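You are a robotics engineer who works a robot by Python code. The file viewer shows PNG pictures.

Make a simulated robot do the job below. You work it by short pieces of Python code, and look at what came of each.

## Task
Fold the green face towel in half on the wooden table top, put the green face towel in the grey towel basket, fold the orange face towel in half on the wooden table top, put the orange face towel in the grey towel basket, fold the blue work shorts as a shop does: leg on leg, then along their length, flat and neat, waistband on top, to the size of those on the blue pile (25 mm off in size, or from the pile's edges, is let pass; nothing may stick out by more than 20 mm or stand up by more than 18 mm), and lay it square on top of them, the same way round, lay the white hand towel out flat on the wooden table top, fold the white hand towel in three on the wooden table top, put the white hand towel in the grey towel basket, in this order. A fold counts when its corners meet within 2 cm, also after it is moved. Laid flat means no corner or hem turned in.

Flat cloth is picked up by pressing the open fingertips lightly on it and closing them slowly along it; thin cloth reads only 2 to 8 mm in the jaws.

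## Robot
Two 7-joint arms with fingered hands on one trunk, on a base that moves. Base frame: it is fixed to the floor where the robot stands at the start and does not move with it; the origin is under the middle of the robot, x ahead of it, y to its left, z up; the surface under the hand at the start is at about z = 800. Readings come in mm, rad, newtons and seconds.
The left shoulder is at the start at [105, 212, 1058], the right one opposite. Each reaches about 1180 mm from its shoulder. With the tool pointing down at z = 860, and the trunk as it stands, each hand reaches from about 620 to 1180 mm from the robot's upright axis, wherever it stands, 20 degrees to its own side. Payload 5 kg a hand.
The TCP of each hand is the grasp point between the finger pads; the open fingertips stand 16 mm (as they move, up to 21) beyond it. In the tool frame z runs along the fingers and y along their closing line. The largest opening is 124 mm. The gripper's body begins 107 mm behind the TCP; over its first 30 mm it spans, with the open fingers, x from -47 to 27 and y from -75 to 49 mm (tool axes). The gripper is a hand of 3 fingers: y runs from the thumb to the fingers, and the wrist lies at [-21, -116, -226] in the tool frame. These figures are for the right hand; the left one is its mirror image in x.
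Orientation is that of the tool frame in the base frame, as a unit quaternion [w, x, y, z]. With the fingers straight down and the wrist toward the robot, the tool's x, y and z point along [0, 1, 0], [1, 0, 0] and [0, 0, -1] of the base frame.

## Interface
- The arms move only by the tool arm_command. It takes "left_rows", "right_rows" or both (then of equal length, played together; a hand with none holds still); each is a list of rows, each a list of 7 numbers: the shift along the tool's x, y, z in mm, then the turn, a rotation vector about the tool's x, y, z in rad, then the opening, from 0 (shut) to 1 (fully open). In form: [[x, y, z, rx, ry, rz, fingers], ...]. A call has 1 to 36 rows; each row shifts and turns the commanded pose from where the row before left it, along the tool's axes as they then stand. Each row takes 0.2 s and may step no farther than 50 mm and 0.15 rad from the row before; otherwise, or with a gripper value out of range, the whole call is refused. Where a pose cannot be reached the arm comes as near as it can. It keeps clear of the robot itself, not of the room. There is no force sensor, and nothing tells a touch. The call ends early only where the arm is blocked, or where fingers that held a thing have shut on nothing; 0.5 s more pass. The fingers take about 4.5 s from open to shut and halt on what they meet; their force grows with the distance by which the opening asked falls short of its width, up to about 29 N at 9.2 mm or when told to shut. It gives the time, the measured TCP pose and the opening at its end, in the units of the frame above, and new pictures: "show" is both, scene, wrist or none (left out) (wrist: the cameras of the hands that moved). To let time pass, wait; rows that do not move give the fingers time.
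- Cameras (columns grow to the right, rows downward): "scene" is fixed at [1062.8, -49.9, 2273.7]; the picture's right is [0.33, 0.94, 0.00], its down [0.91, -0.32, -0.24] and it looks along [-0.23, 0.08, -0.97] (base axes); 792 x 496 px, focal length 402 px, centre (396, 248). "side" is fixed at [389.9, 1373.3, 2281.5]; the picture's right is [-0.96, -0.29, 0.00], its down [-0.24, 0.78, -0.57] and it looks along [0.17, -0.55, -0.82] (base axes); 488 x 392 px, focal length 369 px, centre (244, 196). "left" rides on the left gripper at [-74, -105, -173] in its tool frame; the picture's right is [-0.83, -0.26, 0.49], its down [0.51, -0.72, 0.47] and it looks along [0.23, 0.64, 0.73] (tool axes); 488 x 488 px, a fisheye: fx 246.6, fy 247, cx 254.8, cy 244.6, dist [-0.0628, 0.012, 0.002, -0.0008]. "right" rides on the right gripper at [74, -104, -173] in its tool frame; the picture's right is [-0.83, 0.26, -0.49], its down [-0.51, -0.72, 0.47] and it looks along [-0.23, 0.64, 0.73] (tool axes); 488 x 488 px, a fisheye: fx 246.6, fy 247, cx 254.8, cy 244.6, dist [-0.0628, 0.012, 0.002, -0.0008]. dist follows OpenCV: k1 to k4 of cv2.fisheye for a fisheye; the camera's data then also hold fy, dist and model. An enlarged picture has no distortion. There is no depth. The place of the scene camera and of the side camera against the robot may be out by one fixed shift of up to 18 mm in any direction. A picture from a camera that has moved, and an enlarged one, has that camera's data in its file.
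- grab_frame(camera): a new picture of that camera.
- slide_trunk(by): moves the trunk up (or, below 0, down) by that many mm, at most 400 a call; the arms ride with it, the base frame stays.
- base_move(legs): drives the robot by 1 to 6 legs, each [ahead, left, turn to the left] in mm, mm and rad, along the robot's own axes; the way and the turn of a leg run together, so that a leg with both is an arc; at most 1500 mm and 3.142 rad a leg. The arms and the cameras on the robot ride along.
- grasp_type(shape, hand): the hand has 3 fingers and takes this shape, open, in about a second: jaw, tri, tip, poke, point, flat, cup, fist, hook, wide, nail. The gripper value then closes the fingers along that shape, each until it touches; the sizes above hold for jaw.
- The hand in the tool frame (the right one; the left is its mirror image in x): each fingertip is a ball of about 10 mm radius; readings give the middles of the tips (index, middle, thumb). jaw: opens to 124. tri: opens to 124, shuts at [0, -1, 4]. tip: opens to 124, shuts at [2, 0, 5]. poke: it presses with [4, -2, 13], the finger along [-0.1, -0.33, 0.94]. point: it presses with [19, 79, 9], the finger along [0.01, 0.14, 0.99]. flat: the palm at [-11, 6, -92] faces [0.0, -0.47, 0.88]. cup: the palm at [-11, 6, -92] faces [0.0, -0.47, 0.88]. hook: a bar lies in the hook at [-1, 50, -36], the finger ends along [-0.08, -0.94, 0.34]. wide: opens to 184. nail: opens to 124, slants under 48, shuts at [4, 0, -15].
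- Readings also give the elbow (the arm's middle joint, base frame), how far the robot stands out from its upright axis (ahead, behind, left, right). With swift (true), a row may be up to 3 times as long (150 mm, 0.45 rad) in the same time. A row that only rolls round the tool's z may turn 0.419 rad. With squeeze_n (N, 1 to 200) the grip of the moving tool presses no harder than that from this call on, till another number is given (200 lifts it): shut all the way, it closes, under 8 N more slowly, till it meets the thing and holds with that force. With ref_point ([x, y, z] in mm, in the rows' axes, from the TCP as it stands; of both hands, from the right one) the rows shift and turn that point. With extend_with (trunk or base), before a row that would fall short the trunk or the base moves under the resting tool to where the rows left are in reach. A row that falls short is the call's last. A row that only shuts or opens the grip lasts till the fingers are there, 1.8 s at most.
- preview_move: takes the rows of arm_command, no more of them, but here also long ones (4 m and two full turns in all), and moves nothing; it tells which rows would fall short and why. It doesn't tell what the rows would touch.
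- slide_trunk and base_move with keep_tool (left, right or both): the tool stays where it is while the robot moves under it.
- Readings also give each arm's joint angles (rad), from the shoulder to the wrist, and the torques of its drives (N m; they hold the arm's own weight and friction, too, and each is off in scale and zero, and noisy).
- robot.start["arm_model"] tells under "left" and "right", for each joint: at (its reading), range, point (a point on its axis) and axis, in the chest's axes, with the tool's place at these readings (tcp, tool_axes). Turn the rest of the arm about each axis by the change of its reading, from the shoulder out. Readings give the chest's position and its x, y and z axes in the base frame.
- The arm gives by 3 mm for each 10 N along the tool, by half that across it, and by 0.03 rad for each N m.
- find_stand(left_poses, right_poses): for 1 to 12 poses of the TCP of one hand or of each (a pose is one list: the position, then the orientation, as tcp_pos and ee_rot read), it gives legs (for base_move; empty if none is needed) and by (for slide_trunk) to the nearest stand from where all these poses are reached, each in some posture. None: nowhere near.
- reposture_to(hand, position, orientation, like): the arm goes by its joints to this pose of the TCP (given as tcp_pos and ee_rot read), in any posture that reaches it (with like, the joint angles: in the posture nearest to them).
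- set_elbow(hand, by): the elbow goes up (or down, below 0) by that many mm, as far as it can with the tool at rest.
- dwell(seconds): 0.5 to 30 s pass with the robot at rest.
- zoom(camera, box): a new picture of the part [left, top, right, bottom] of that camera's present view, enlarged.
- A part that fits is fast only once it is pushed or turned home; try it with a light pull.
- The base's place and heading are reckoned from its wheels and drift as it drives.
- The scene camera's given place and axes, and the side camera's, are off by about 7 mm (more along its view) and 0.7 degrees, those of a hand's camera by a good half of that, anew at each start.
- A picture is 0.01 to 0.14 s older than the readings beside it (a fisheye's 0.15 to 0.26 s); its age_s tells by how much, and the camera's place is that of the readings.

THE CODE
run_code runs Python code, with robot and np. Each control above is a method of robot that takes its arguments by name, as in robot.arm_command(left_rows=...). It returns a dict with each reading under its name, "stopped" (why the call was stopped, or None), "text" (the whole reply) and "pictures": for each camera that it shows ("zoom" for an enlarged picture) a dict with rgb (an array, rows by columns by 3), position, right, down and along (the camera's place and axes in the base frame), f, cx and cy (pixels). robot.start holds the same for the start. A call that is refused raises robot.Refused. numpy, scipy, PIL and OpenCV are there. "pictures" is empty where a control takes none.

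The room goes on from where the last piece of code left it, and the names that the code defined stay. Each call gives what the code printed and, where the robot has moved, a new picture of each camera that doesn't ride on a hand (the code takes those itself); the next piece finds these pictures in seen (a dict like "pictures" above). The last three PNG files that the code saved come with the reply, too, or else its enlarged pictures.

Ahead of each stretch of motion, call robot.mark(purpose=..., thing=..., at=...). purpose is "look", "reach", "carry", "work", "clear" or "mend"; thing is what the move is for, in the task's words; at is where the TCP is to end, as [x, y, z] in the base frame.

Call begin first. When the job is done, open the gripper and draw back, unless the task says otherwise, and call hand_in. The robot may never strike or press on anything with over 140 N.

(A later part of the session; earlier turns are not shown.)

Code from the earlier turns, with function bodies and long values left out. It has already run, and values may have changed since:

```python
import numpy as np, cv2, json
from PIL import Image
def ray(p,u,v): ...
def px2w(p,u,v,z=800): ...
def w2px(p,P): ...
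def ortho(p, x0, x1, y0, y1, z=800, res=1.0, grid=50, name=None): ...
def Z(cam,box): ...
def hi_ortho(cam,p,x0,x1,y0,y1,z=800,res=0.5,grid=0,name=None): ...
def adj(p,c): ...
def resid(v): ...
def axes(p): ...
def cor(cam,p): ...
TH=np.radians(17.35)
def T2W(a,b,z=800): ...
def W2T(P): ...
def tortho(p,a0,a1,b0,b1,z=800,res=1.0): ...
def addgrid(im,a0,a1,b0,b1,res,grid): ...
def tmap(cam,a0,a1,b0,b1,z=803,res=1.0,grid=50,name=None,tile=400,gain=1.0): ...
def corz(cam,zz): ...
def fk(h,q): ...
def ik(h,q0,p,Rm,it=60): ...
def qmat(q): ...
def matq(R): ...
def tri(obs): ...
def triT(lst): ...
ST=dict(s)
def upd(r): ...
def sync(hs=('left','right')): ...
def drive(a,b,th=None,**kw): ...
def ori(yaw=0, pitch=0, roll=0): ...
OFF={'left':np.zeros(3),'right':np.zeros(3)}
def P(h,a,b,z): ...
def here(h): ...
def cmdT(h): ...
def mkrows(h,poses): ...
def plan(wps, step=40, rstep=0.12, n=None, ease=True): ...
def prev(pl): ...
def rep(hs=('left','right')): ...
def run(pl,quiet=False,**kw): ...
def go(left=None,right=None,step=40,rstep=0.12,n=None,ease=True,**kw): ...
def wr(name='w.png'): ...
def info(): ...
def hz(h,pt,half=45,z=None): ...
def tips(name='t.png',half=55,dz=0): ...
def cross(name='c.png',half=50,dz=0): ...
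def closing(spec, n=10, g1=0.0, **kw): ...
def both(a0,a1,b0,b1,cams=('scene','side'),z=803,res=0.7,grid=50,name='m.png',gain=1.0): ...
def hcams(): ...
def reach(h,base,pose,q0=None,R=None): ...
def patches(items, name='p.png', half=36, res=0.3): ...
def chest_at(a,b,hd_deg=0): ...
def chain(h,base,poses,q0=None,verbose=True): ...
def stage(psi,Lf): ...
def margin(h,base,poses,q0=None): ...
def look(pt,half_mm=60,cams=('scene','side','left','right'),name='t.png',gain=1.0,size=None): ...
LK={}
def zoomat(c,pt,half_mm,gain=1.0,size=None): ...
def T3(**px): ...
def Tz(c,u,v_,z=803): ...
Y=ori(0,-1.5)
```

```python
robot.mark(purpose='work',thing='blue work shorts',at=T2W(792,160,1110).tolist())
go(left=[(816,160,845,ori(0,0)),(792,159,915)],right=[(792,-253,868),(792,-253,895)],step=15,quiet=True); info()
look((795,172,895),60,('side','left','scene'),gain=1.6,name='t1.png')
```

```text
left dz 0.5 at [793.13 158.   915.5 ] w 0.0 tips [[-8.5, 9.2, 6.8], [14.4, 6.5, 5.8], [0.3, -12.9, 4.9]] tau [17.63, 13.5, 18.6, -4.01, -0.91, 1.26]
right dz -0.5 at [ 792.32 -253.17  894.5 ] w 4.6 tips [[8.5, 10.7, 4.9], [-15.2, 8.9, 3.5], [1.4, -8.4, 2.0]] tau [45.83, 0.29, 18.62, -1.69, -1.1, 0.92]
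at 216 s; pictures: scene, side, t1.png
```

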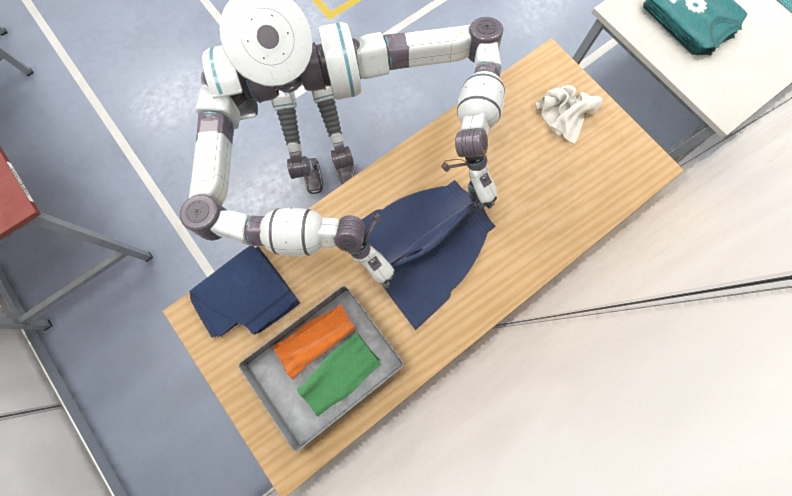

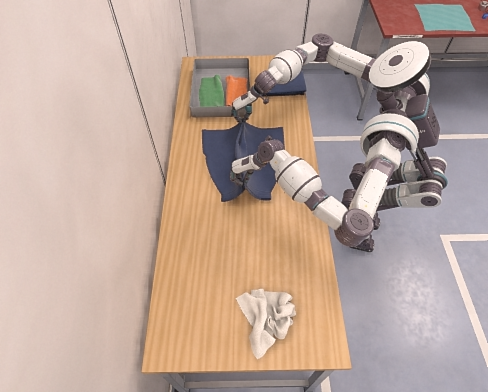

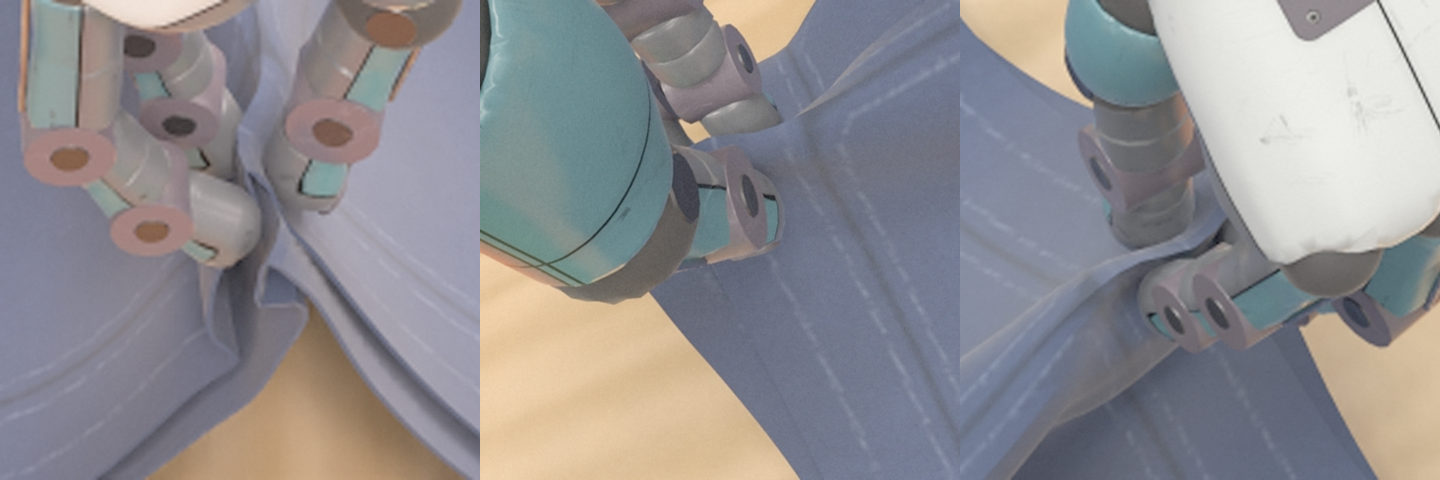

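```python
pl=plan({'left':[(792,158,1020),(792,158,1125)],'right':[(792,-253,988),(792,-253,1087)]},step=24); r=prev(pl)
if 'every row' in r['text']:
    run(pl,quiet=True); info(); wr()
    look((792,-50,960),330,('side','scene'),gain=1.5,name='t1.png',size=700)
```

```text
12 rows: every row is in reach
left fingertips at the last pose, as now bent (base frame): [[717.0, 362.0, 1120.0], [708.0, 384.0, 1120.0], [693.0, 364.0, 1121.0]]
right fingertips at the last pose, as now bent (base frame): [[834.0, -19.0, 1087.0], [839.0, -42.0, 1089.0], [817.0, -32.0, 1090.0]]
left dz 0.2 at [ 793.32  157.94 1125.2 ] w 0.0 tips [[-8.5, 9.2, 6.8], [14.4, 6.5, 5.8], [0.3, -12.9, 4.9]] tau [20.9, 17.84, 15.75, -6.02, -0.89, 1.67]
right dz -1.3 at [ 792.31 -253.9  1085.7 ] w 4.6 tips [[8.5, 10.7, 4.9], [-15.2, 8.9, 3.5], [1.4, -8.4, 2.0]] tau [45.3, 1.25, 17.67, -3.08, -1.08, 1.03]
at 219 s; pictures: scene, side, w.png, t1.png
```

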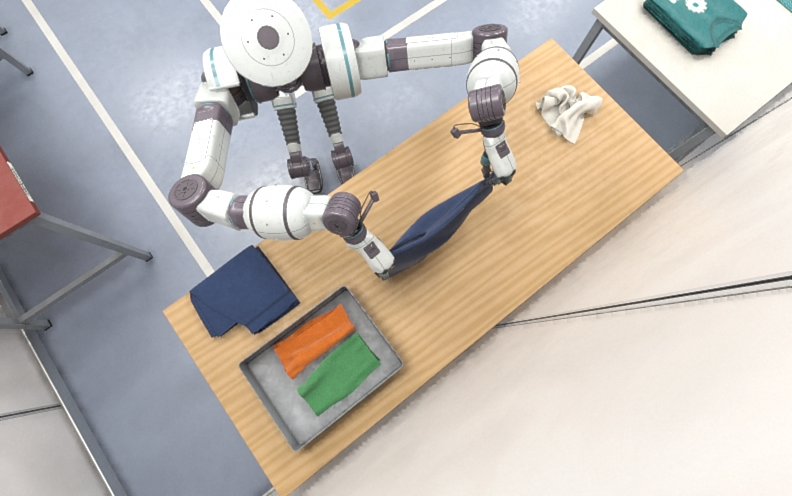

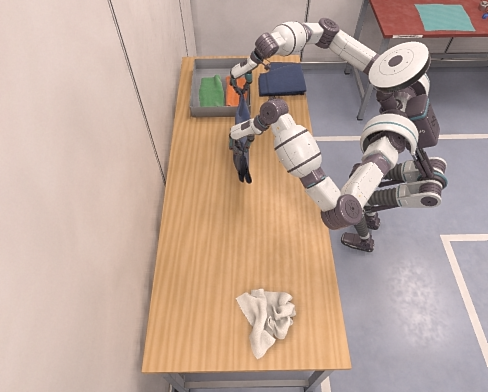

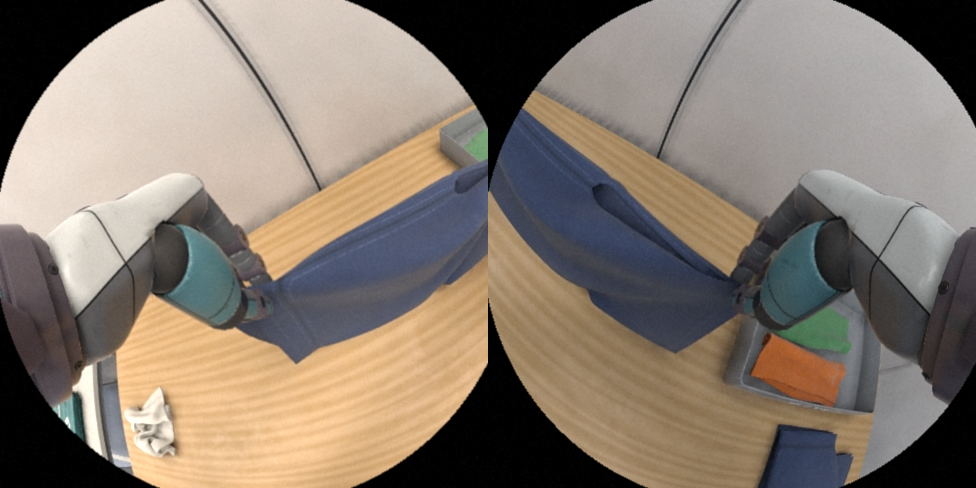

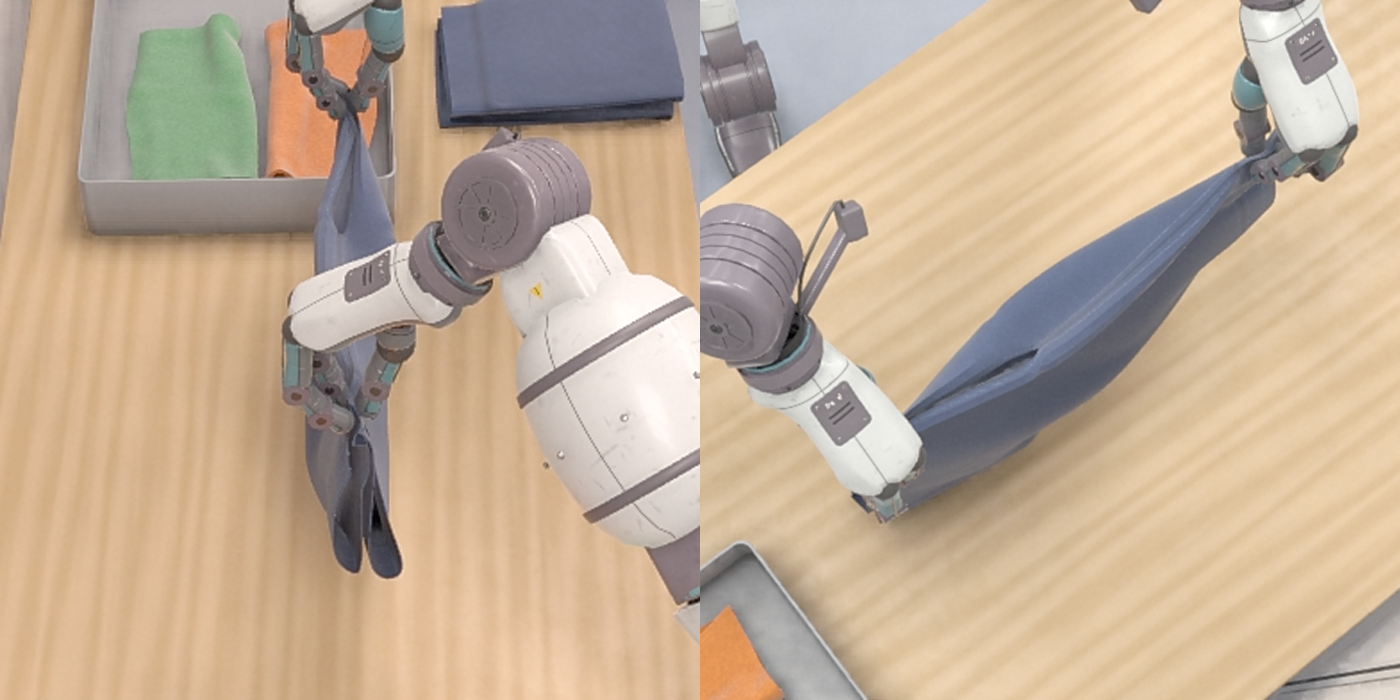

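```python
H=hcams()
print('notch',W2T(tri([(H['left'],444,286),(H['right'],101,290)])))
print('waist corner near',W2T(tri([(H['left'],298,364),(LK['side'],390,577)])))
d=ray(H['right'],190,352); o=H['right']['position']
for z in(800,815,830): print('hem corner if z',z,W2T(o+d*(z-o[2])/d[2]))
x,y,hd=ST['robot x, y, heading']; print(W2T([x,y,0]),np.degrees(hd-TH))
def line(psi,Lp,zL,dz=38,back=0,sp=411):
    r_=np.radians(psi); yt=np.array([np.cos(r_),np.sin(r_)]); u=np.array([-np.sin(r_),np.cos(r_)])
    Lp=np.array(Lp,float); Rp=Lp-sp*u+back*yt
    return (Lp[0],Lp[1],zL,ori(psi)),(Rp[0],Rp[1],zL-dz,ori(psi))
yt45=np.array([1,-1])/np.sqrt(2)
Lf=np.array([790,235.]); L0_=Lf+305*yt45
W=[line(-15,(870,125),1130),line(-32,(950,68),1130),line(-45,L0_,1125)]
pl=plan({'left':[w[0] for w in W],'right':[w[1] for w in W]},step=22,rstep=0.07); r=prev(pl); print([np.round(w[1][:3]) for w in W],L0_)
```

```text
notch [768.71 -88.38 851.2 ]
waist corner near [759.5  199.09 943.35]
hem corner if z 800 [ 768.49 -280.32  800.  ]
hem corner if z 815 [ 765.79 -277.13  815.  ]
hem corner if z 830 [ 763.09 -273.93  830.  ]
[-38.02 -79.79   0.  ] -24.62656399816146
15 rows: every row is in reach
left fingertips at the last pose, as now bent (base frame): [[954.0, 287.0, 1119.0], [964.0, 309.0, 1119.0], [939.0, 305.0, 1120.0]]
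right fingertips at the last pose, as now bent (base frame): [[772.0, -68.0, 1086.0], [759.0, -89.0, 1088.0], [751.0, -66.0, 1089.0]]
[array([ 764., -272., 1092.]), array([ 732., -281., 1092.]), array([ 715., -271., 1087.])] [1005.67   19.33]
at 220 s; pictures: scene, side
```

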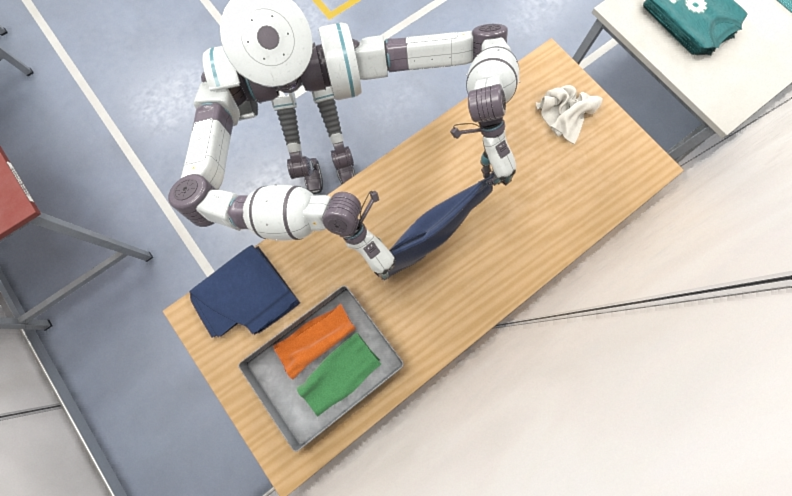

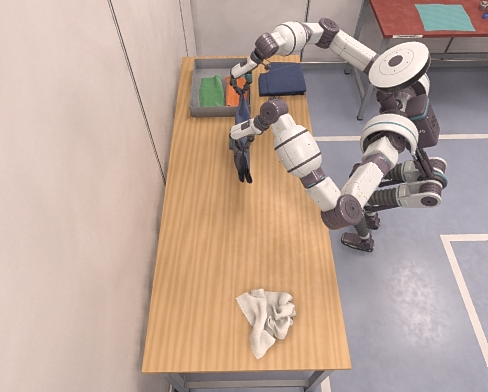

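```python
robot.mark(purpose='work',thing='blue work shorts',at=T2W(773,252,826).tolist())
run(pl,quiet=True); info()
S=[(25,1104),(60,1088),(110,1047),(200,958),(290,866)]
Wl=[line(-45,L0_-s_*yt45,z_) for s_,z_ in S]
pl=plan({'left':[w[0] for w in Wl],'right':[w[1] for w in Wl]},step=20); r=prev(pl)
look((860,-125,960),330,('side','scene'),gain=1.5,name='t1.png',size=700)
```

```text
left dz -0.5 at [1006.44   18.86 1124.5 ] w 0.0 tips [[-8.5, 9.2, 6.8], [15.4, 7.6, 4.8], [0.0, -11.6, 5.5]] tau [39.65, 8.64, 15.28, -1.39, 0.3, 2.32]
right dz -0.7 at [ 715.7  -272.08 1086.3 ] w 4.5 tips [[8.5, 10.7, 4.9], [-15.2, 8.9, 3.5], [0.0, -8.6, 1.8]] tau [42.63, 2.34, 16.93, -5.7, -1.52, -0.2]
24 rows: every row is in reach
left fingertips at the last pose, as now bent (base frame): [[697.0, 422.0, 861.0], [707.0, 444.0, 862.0], [683.0, 438.0, 862.0]]
right fingertips at the last pose, as now bent (base frame): [[515.0, 66.0, 827.0], [503.0, 46.0, 829.0], [494.0, 67.0, 830.0]]
at 224 s; pictures: scene, side, t1.png
```

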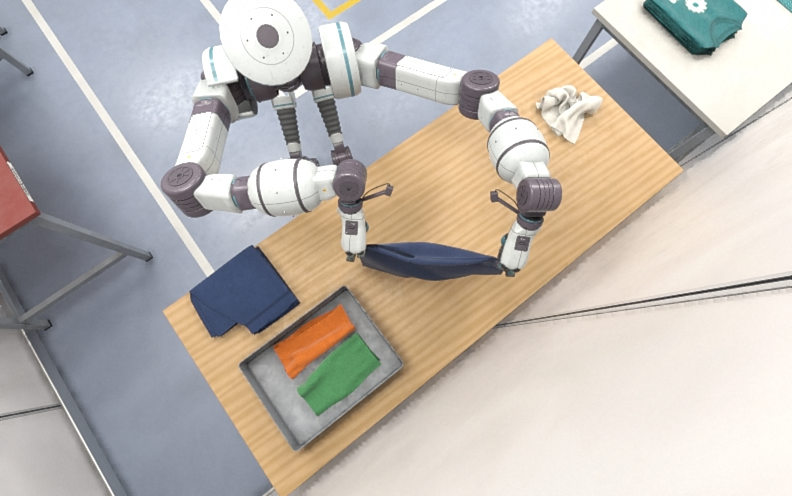

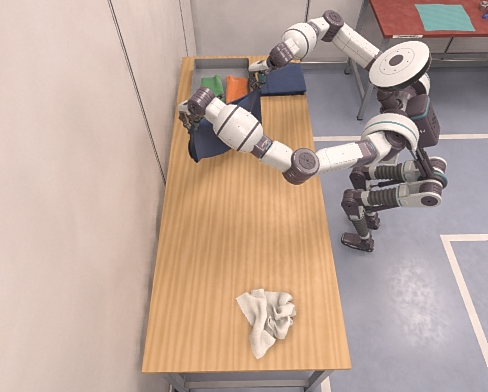

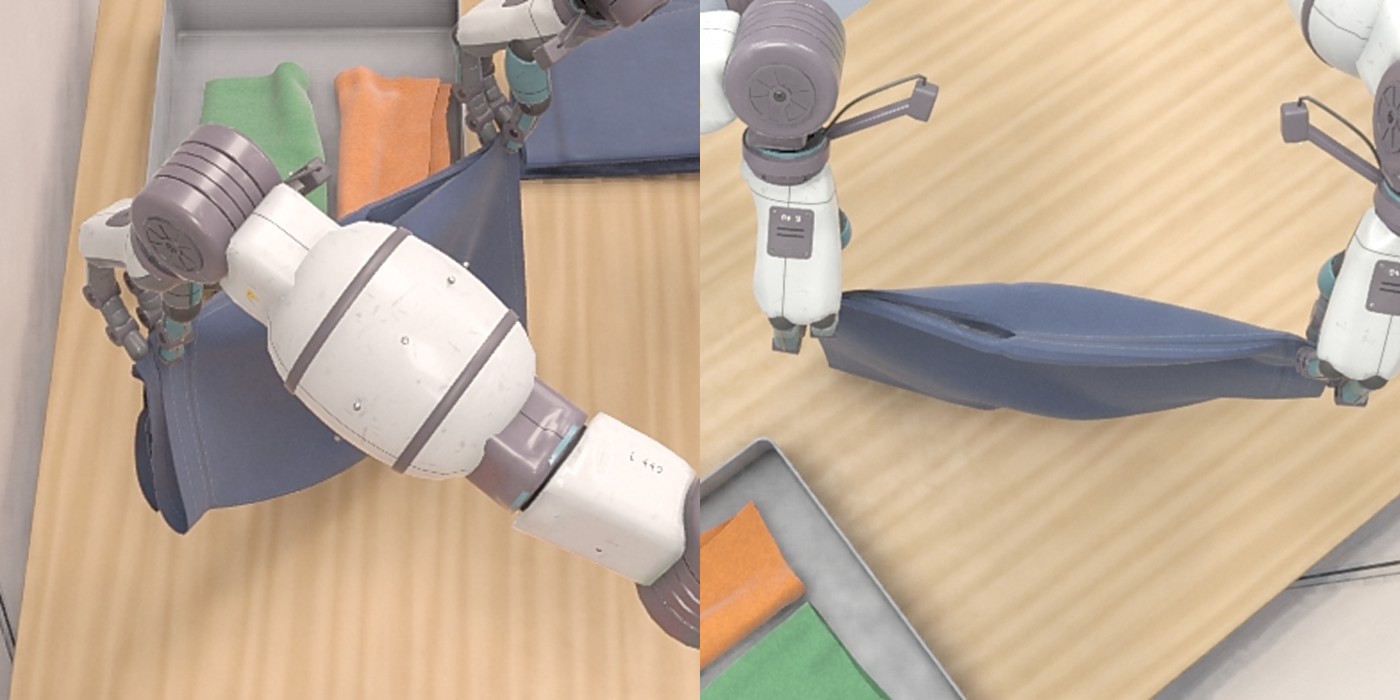

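```python
S=[(25,1104),(60,1088),(112,1047),(205,958)]
Wl=[line(-45,L0_-s_*yt45,z_) for s_,z_ in S]
go(left=[w[0] for w in Wl],right=[w[1] for w in Wl],step=20,quiet=True); info()
both(480,1060,-380,280,('scene','side'),res=0.95,gain=1.6); wr()
```

```text
left dz 0.8 at [861.11 164.   958.8 ] w 0.0 tips [[-8.5, 9.2, 6.8], [14.1, 6.4, 4.6], [0.0, -11.6, 5.5]] tau [21.81, 8.94, 19.83, -3.25, 0.39, 2.15]
right dz -0.7 at [ 569.9 -127.1  919.3] w 4.5 tips [[8.5, 10.7, 4.9], [-15.2, 8.9, 3.5], [0.0, -8.6, 1.8]] tau [36.19, 4.45, 15.81, -5.92, -1.34, -0.76]
at 230 s; pictures: scene, side, m.png, w.png
```

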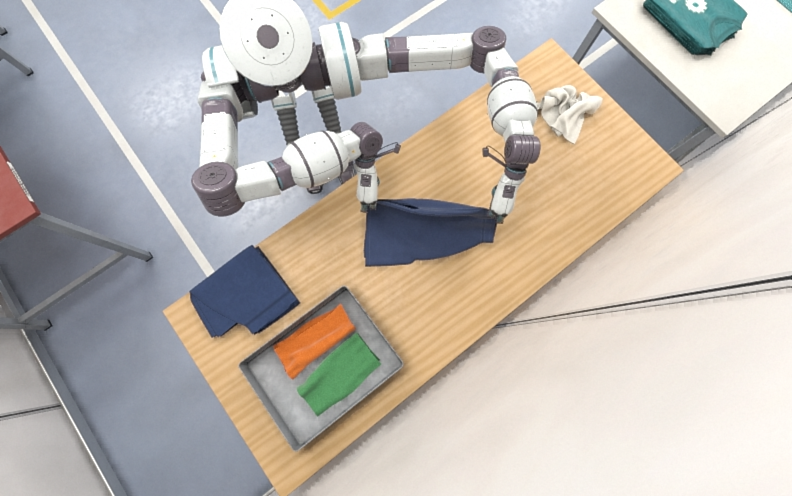

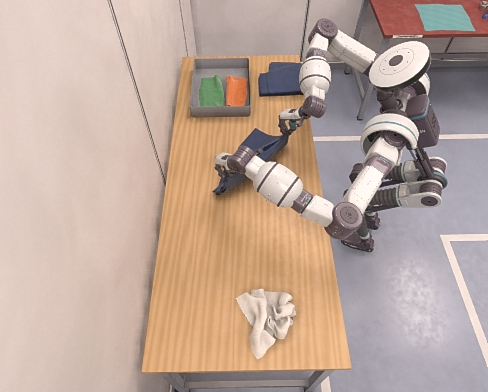

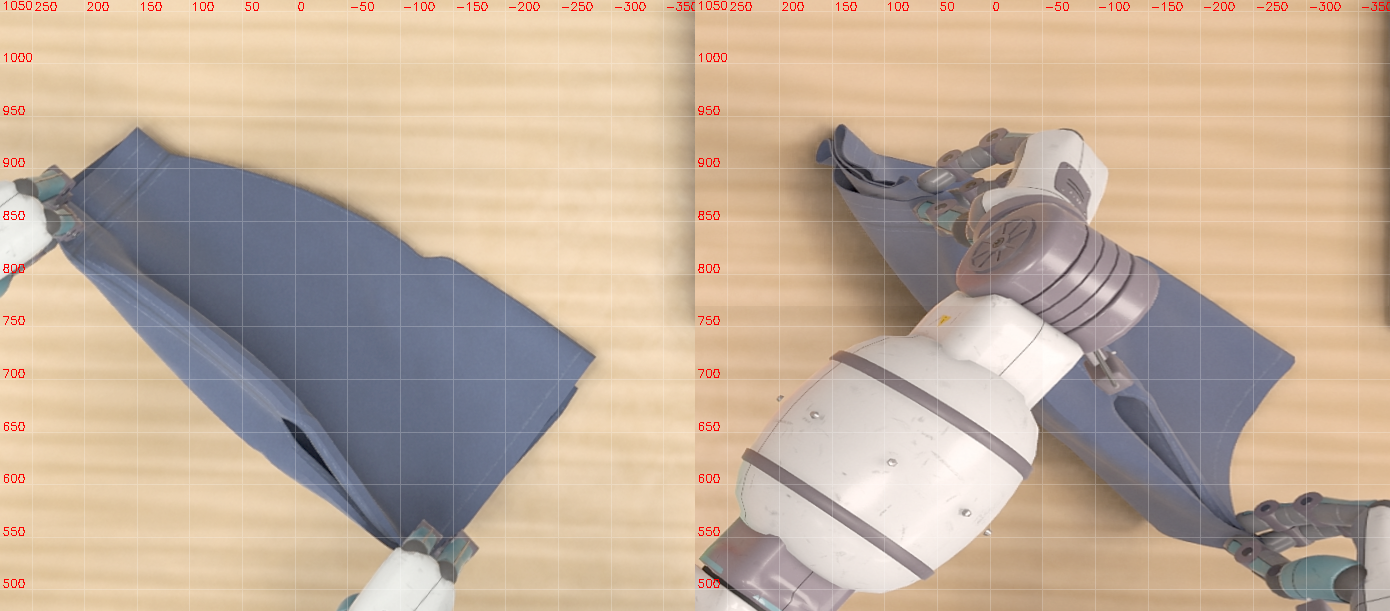

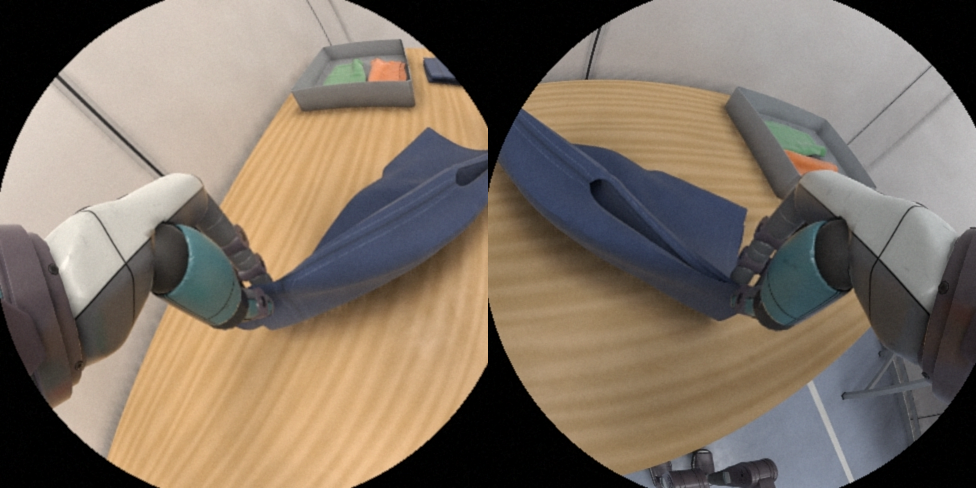

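```python
def LR(sL,zL,sR,zR):
    l=line(-45,L0_-sL*yt45,zL)[0]; r_=line(-45,L0_-sR*yt45,zR,dz=0)[1]; return l,r_
Wl=[LR(245,945,240,908),LR(300,892,282,865),LR(335,845,297,835),LR(342,826,300,824)]
pl=plan({'left':[w[0] for w in Wl],'right':[w[1] for w in Wl]},step=17); r=prev(pl)
if 'every row' in r['text']:
    run(pl,quiet=True); info(); both(430,1010,-340,330,('scene','side'),res=0.95,gain=1.6); wr()
```

```text
15 rows: every row is in reach
left fingertips at the last pose, as now bent (base frame): [[651.0, 446.0, 821.0], [660.0, 469.0, 822.0], [636.0, 463.0, 822.0]]
right fingertips at the last pose, as now bent (base frame): [[506.0, 71.0, 823.0], [493.0, 50.0, 825.0], [484.0, 72.0, 826.0]]
left dz 1.3 at [764.68 260.45 827.3 ] w 0.0 tips [[-8.5, 9.2, 6.8], [14.7, 7.2, 5.0], [0.0, -11.6, 5.5]] tau [10.14, 5.77, 18.32, -2.34, 0.48, 1.87]
right dz -0.3 at [502.91 -60.5  823.7 ] w 4.5 tips [[8.5, 10.7, 4.9], [-15.2, 8.9, 3.5], [0.0, -8.6, 1.8]] tau [32.9, 2.11, 14.95, -2.65, -0.9, -0.97]
at 233 s; pictures: scene, side, m.png, w.png
```

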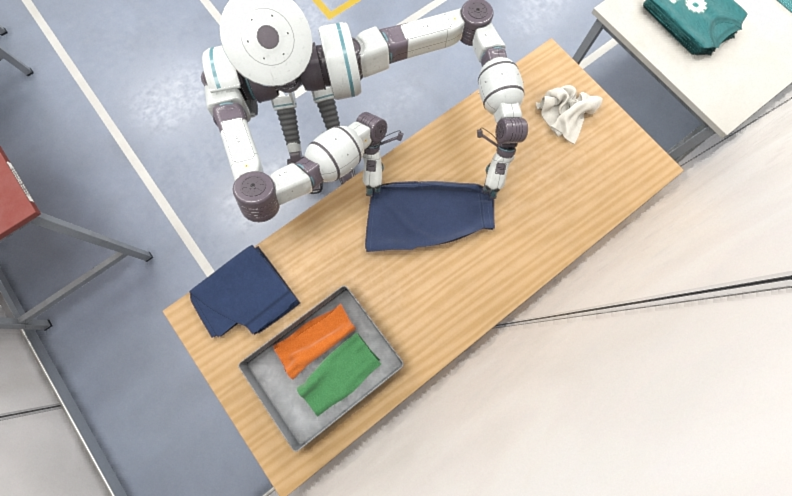

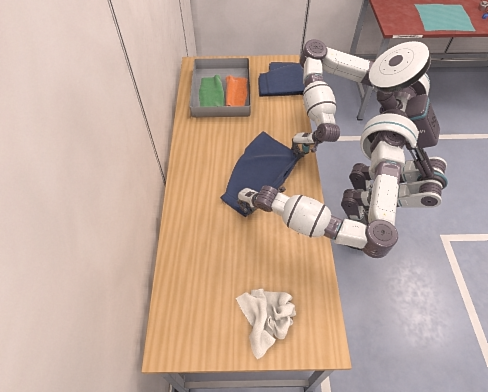

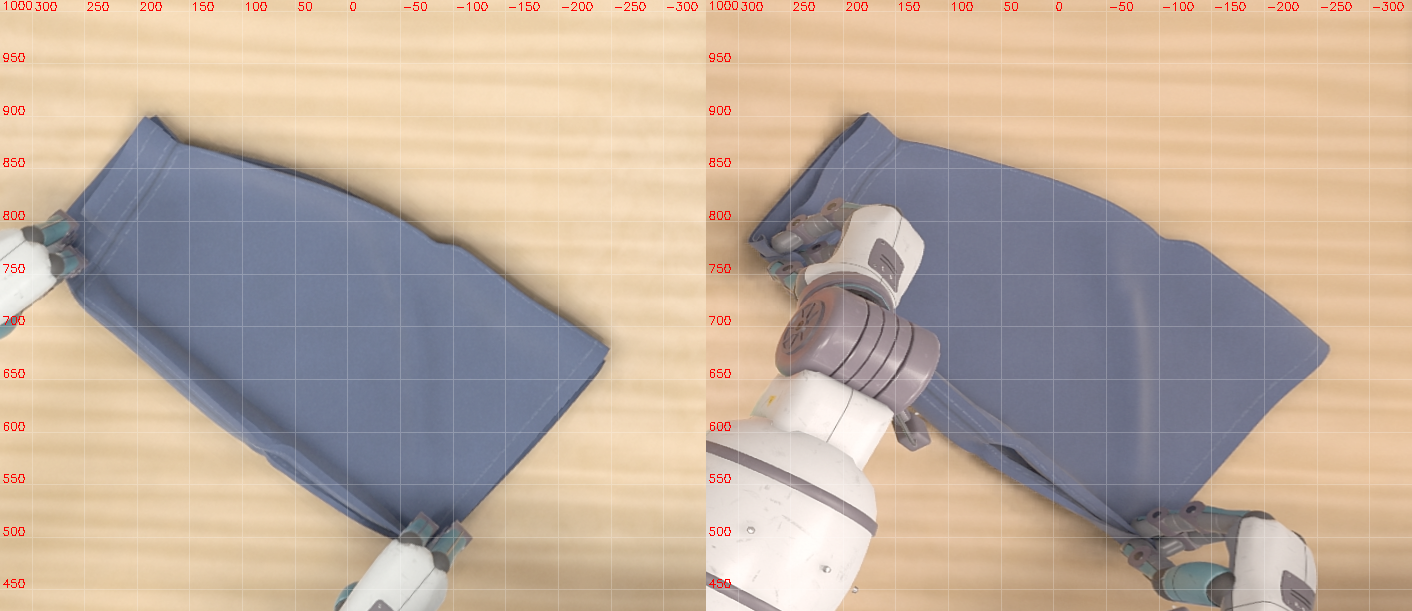

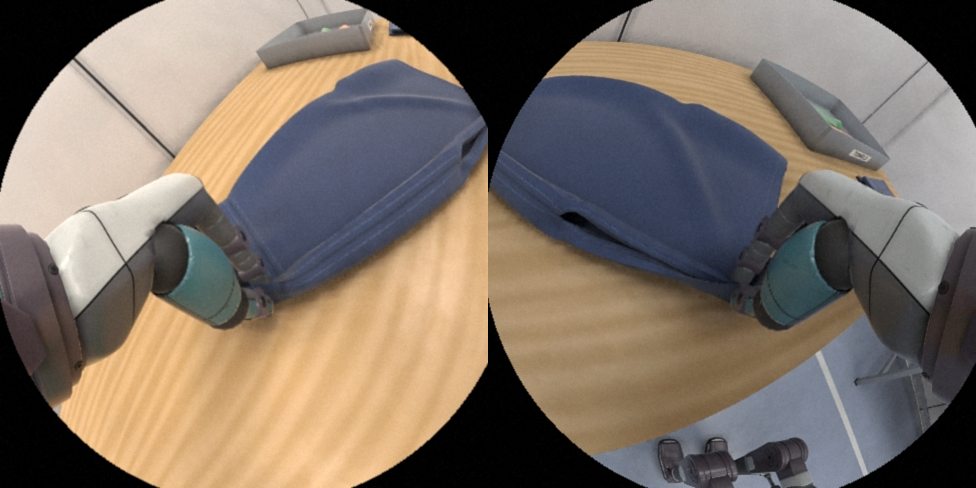

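```python
robot.mark(purpose='clear',thing='blue work shorts',at=T2W(740,285,860).tolist())
l=cmdT('left'); r_=cmdT('right')
closing({'left':(l[0]-26*yt45[0],l[1]-26*yt45[1],827),'right':(r_[0]-26*yt45[0],r_[1]-26*yt45[1],825)},n=10,g1=0.42,quiet=True); info()
look((760,270,815),70,('side','scene','left'),gain=1.6,name='t1.png'); look((500,-55,815),70,('side','scene','right'),gain=1.6,name='t2.png'); both(430,1010,-340,330,('scene','side'),res=0.95,gain=1.6)
```

```text
left dz 0.7 at [746.15 278.91 827.7 ] w 51.1 tips [[-7.6, 36.5, 4.8], [16.2, 35.2, 5.1], [0.7, -36.7, 3.8]] tau [8.99, 6.71, 18.85, -1.68, 0.63, 1.78]
right dz -1.2 at [484.91 -41.67 823.8 ] w 51.0 tips [[9.8, 35.5, 4.3], [-16.0, 35.7, 4.6], [-1.5, -37.5, 3.5]] tau [32.18, 3.26, 15.03, -2.82, -0.86, -0.96]
at 236 s; pictures: scene, side, t1.png, t2.png, m.png
```

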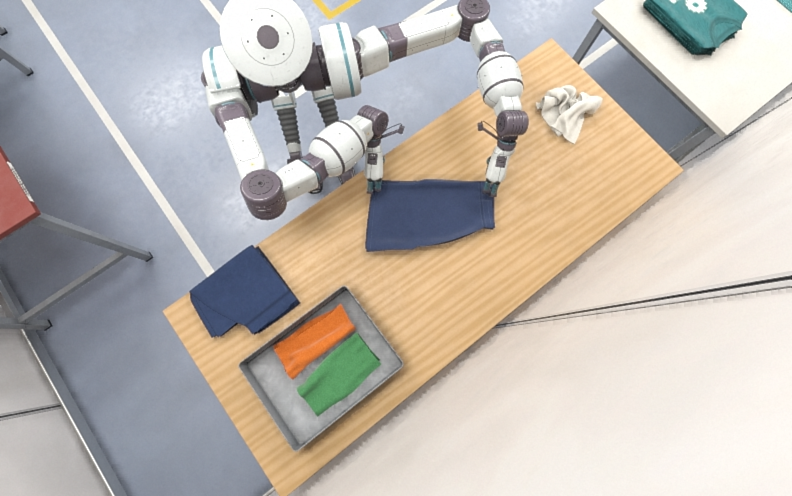

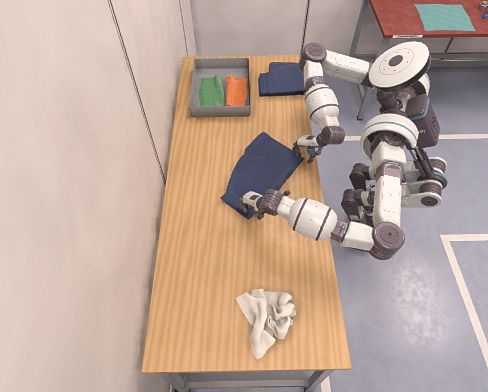

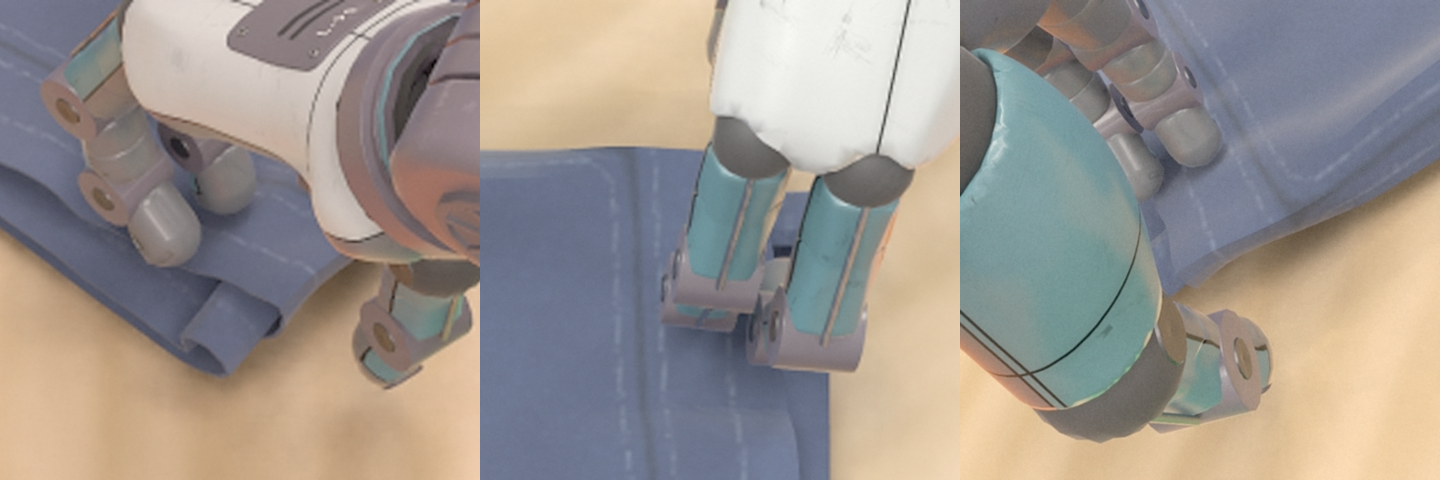

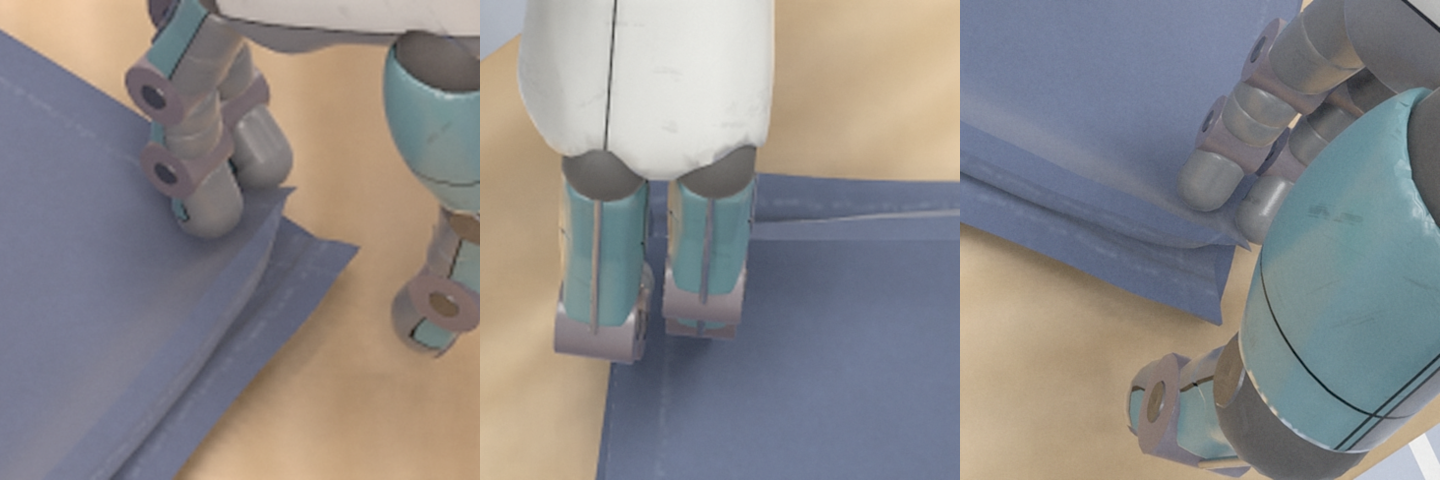

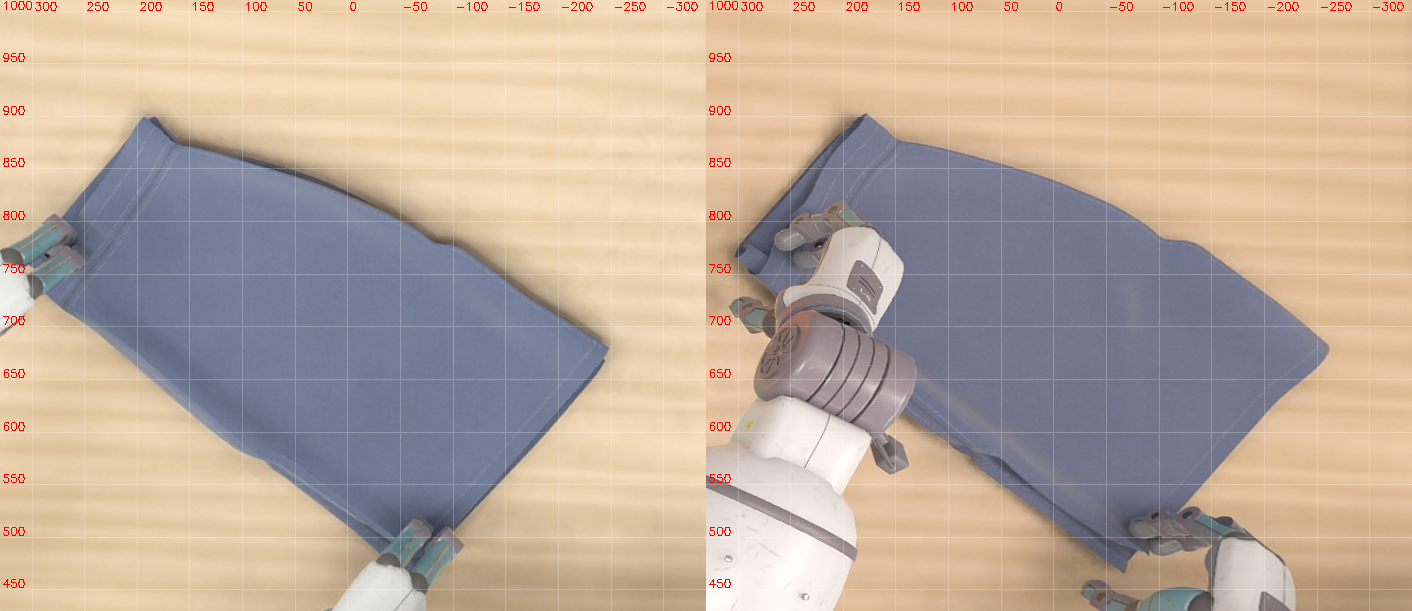

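```python
l=cmdT('left'); r_=cmdT('right')
def sh(p,d,z): return (p[0]-d*yt45[0],p[1]-d*yt45[1],z)
pl=plan({'left':[sh(l,10,829),sh(l,32,832),sh(l,50,850),sh(l,45,930)],'right':[sh(r_,10,822.5),sh(r_,36,821.5),sh(r_,52,840),sh(r_,35,930)]},step=17); r=prev(pl)
if 'every row' in r['text']:
    run(pl,quiet=True); info()
    both(430,1010,-340,330,('scene','side'),res=0.95,gain=1.6)
    look((755,275,815),70,('side','scene','left'),gain=1.6,name='t1.png'); look((490,-45,815),70,('side','scene','right'),gain=1.6,name='t2.png')
```

```text
12 rows: every row is in reach
left fingertips at the last pose, as now bent (base frame): [[613.0, 467.0, 926.0], [624.0, 488.0, 926.0], [552.0, 508.0, 927.0]]
right fingertips at the last pose, as now bent (base frame): [[473.0, 88.0, 929.0], [463.0, 65.0, 929.0], [405.0, 113.0, 931.0]]
left dz 0.2 at [714.3  310.45 930.2 ] w 51.9 tips [[-7.6, 36.5, 4.8], [16.1, 36.3, 4.8], [0.7, -36.7, 3.8]] tau [5.86, 8.56, 18.2, -2.34, 0.65, 1.77]
right dz -1.0 at [460.   -17.44 929.  ] w 51.2 tips [[9.8, 35.5, 4.3], [-16.0, 35.7, 4.6], [-1.5, -37.5, 3.5]] tau [29.71, 7.84, 15.07, -6.12, -1.04, -0.89]
at 239 s; pictures: scene, side, m.png, t1.png, t2.png
```

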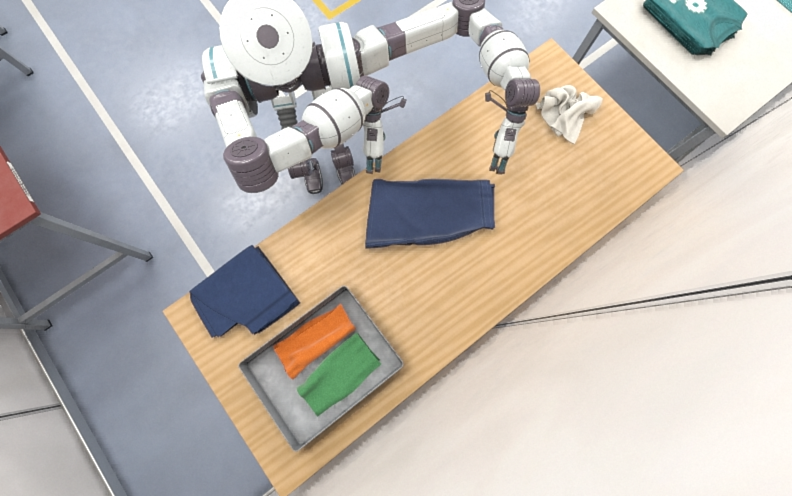

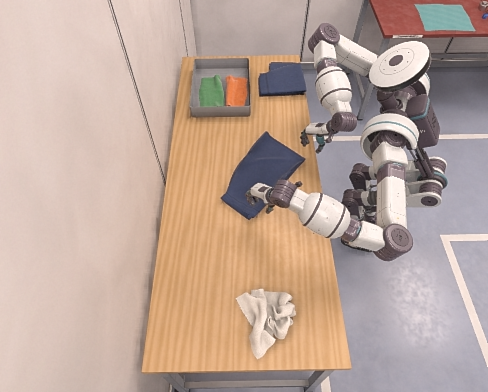

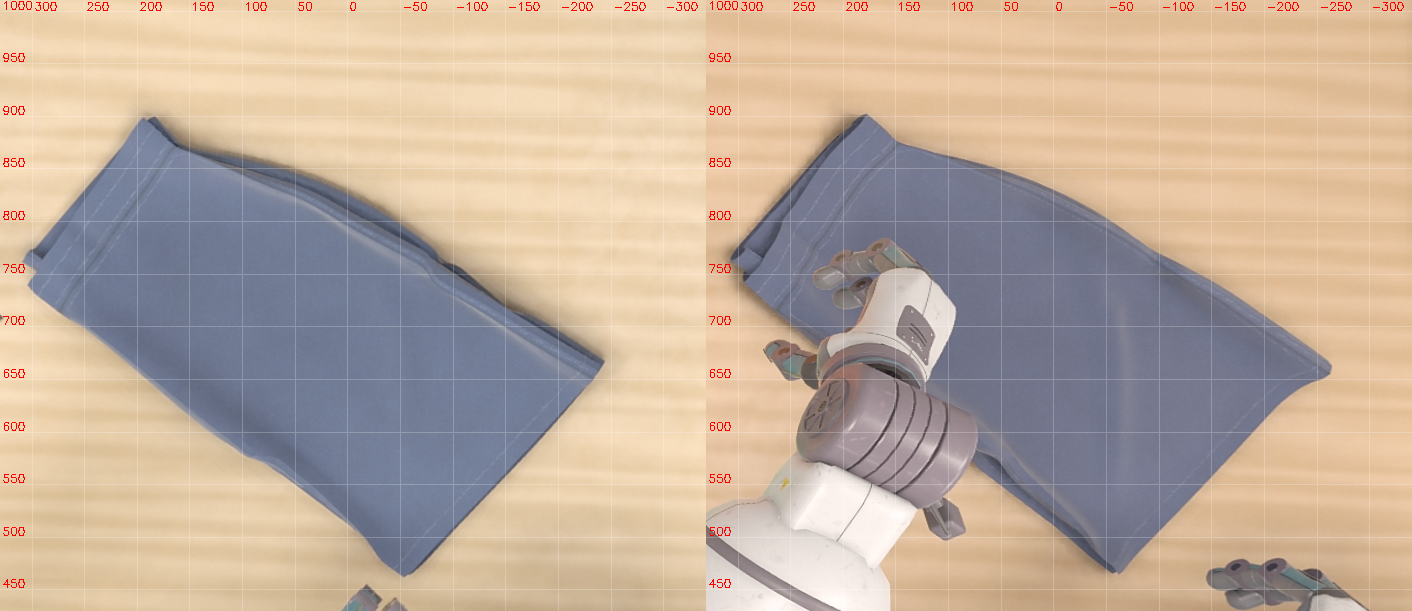

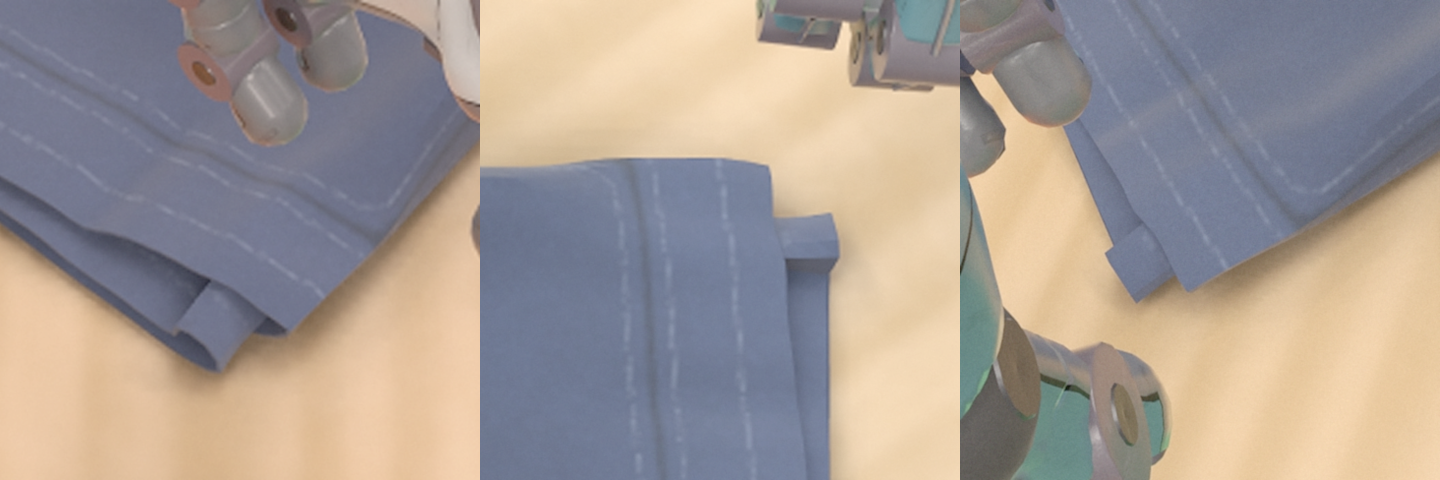

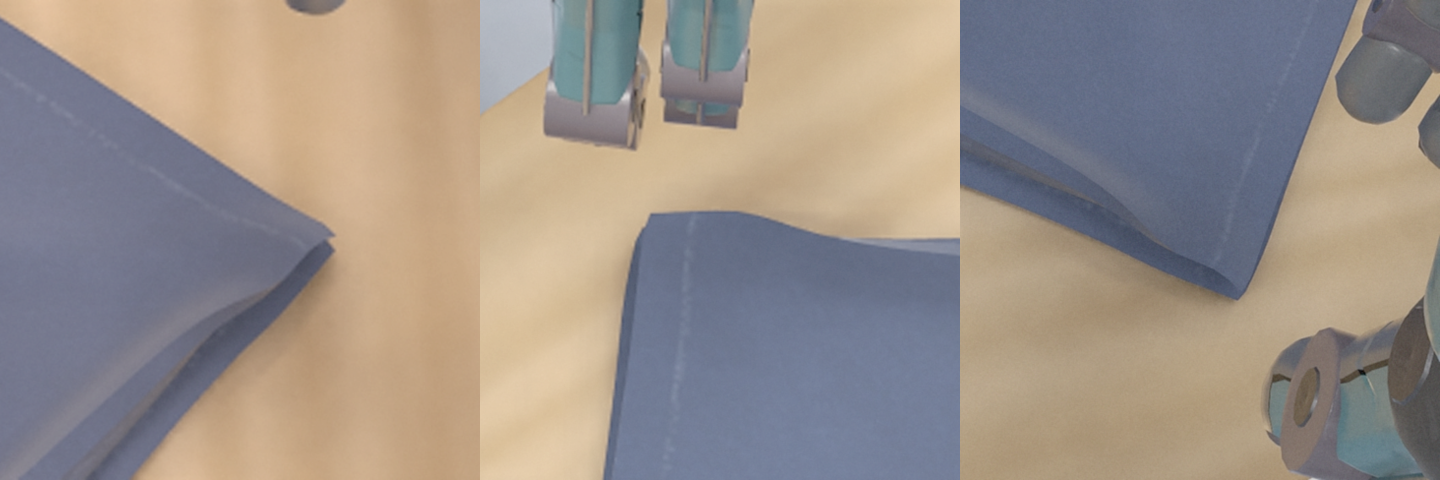

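```python
def rmap(cam,c,ang,lu,lv,z=805,res=0.7,gain=1.6,grid=50):
    # map turned so that direction 'ang' (deg, from +a toward +b) is up; centre c; half sizes lu (up) and lv (across)
    m=np.hypot(lu,lv)+5; o=(OFF[cam]*[1,1,.5]) if cam in OFF else np.zeros(3)
    raw=tmap(cam,c[0]-o[0]-m,c[0]-o[0]+m,c[1]-o[1]-m,c[1]-o[1]+m,z=z-o[2],res=res,grid=0,gain=gain,tile=330)
    n=raw.shape[0]; M=cv2.getRotationMatrix2D((m/res,m/res),-ang,1); im=cv2.warpAffine(raw,M,(n,n))
    c0=int(m/res); im=im[c0-int(lu/res):c0+int(lu/res),c0-int(lv/res):c0+int(lv/res)].copy()
    return addgrid(im,-lu,lu,-lv,lv,res,grid)
C2=(700,25)
Image.fromarray(np.hstack([rmap(c,C2,45,290,200) for c in('scene','side')])).save('m.png')
look((665,-235,812),60,('scene','side','left','right'),gain=1.7,name='t1.png'); look((775,-65,812),70,('scene','side','left','right'),gain=1.7,name='t2.png')
```

```text
at 239 s; pictures: m.png, t1.png, t2.png
```

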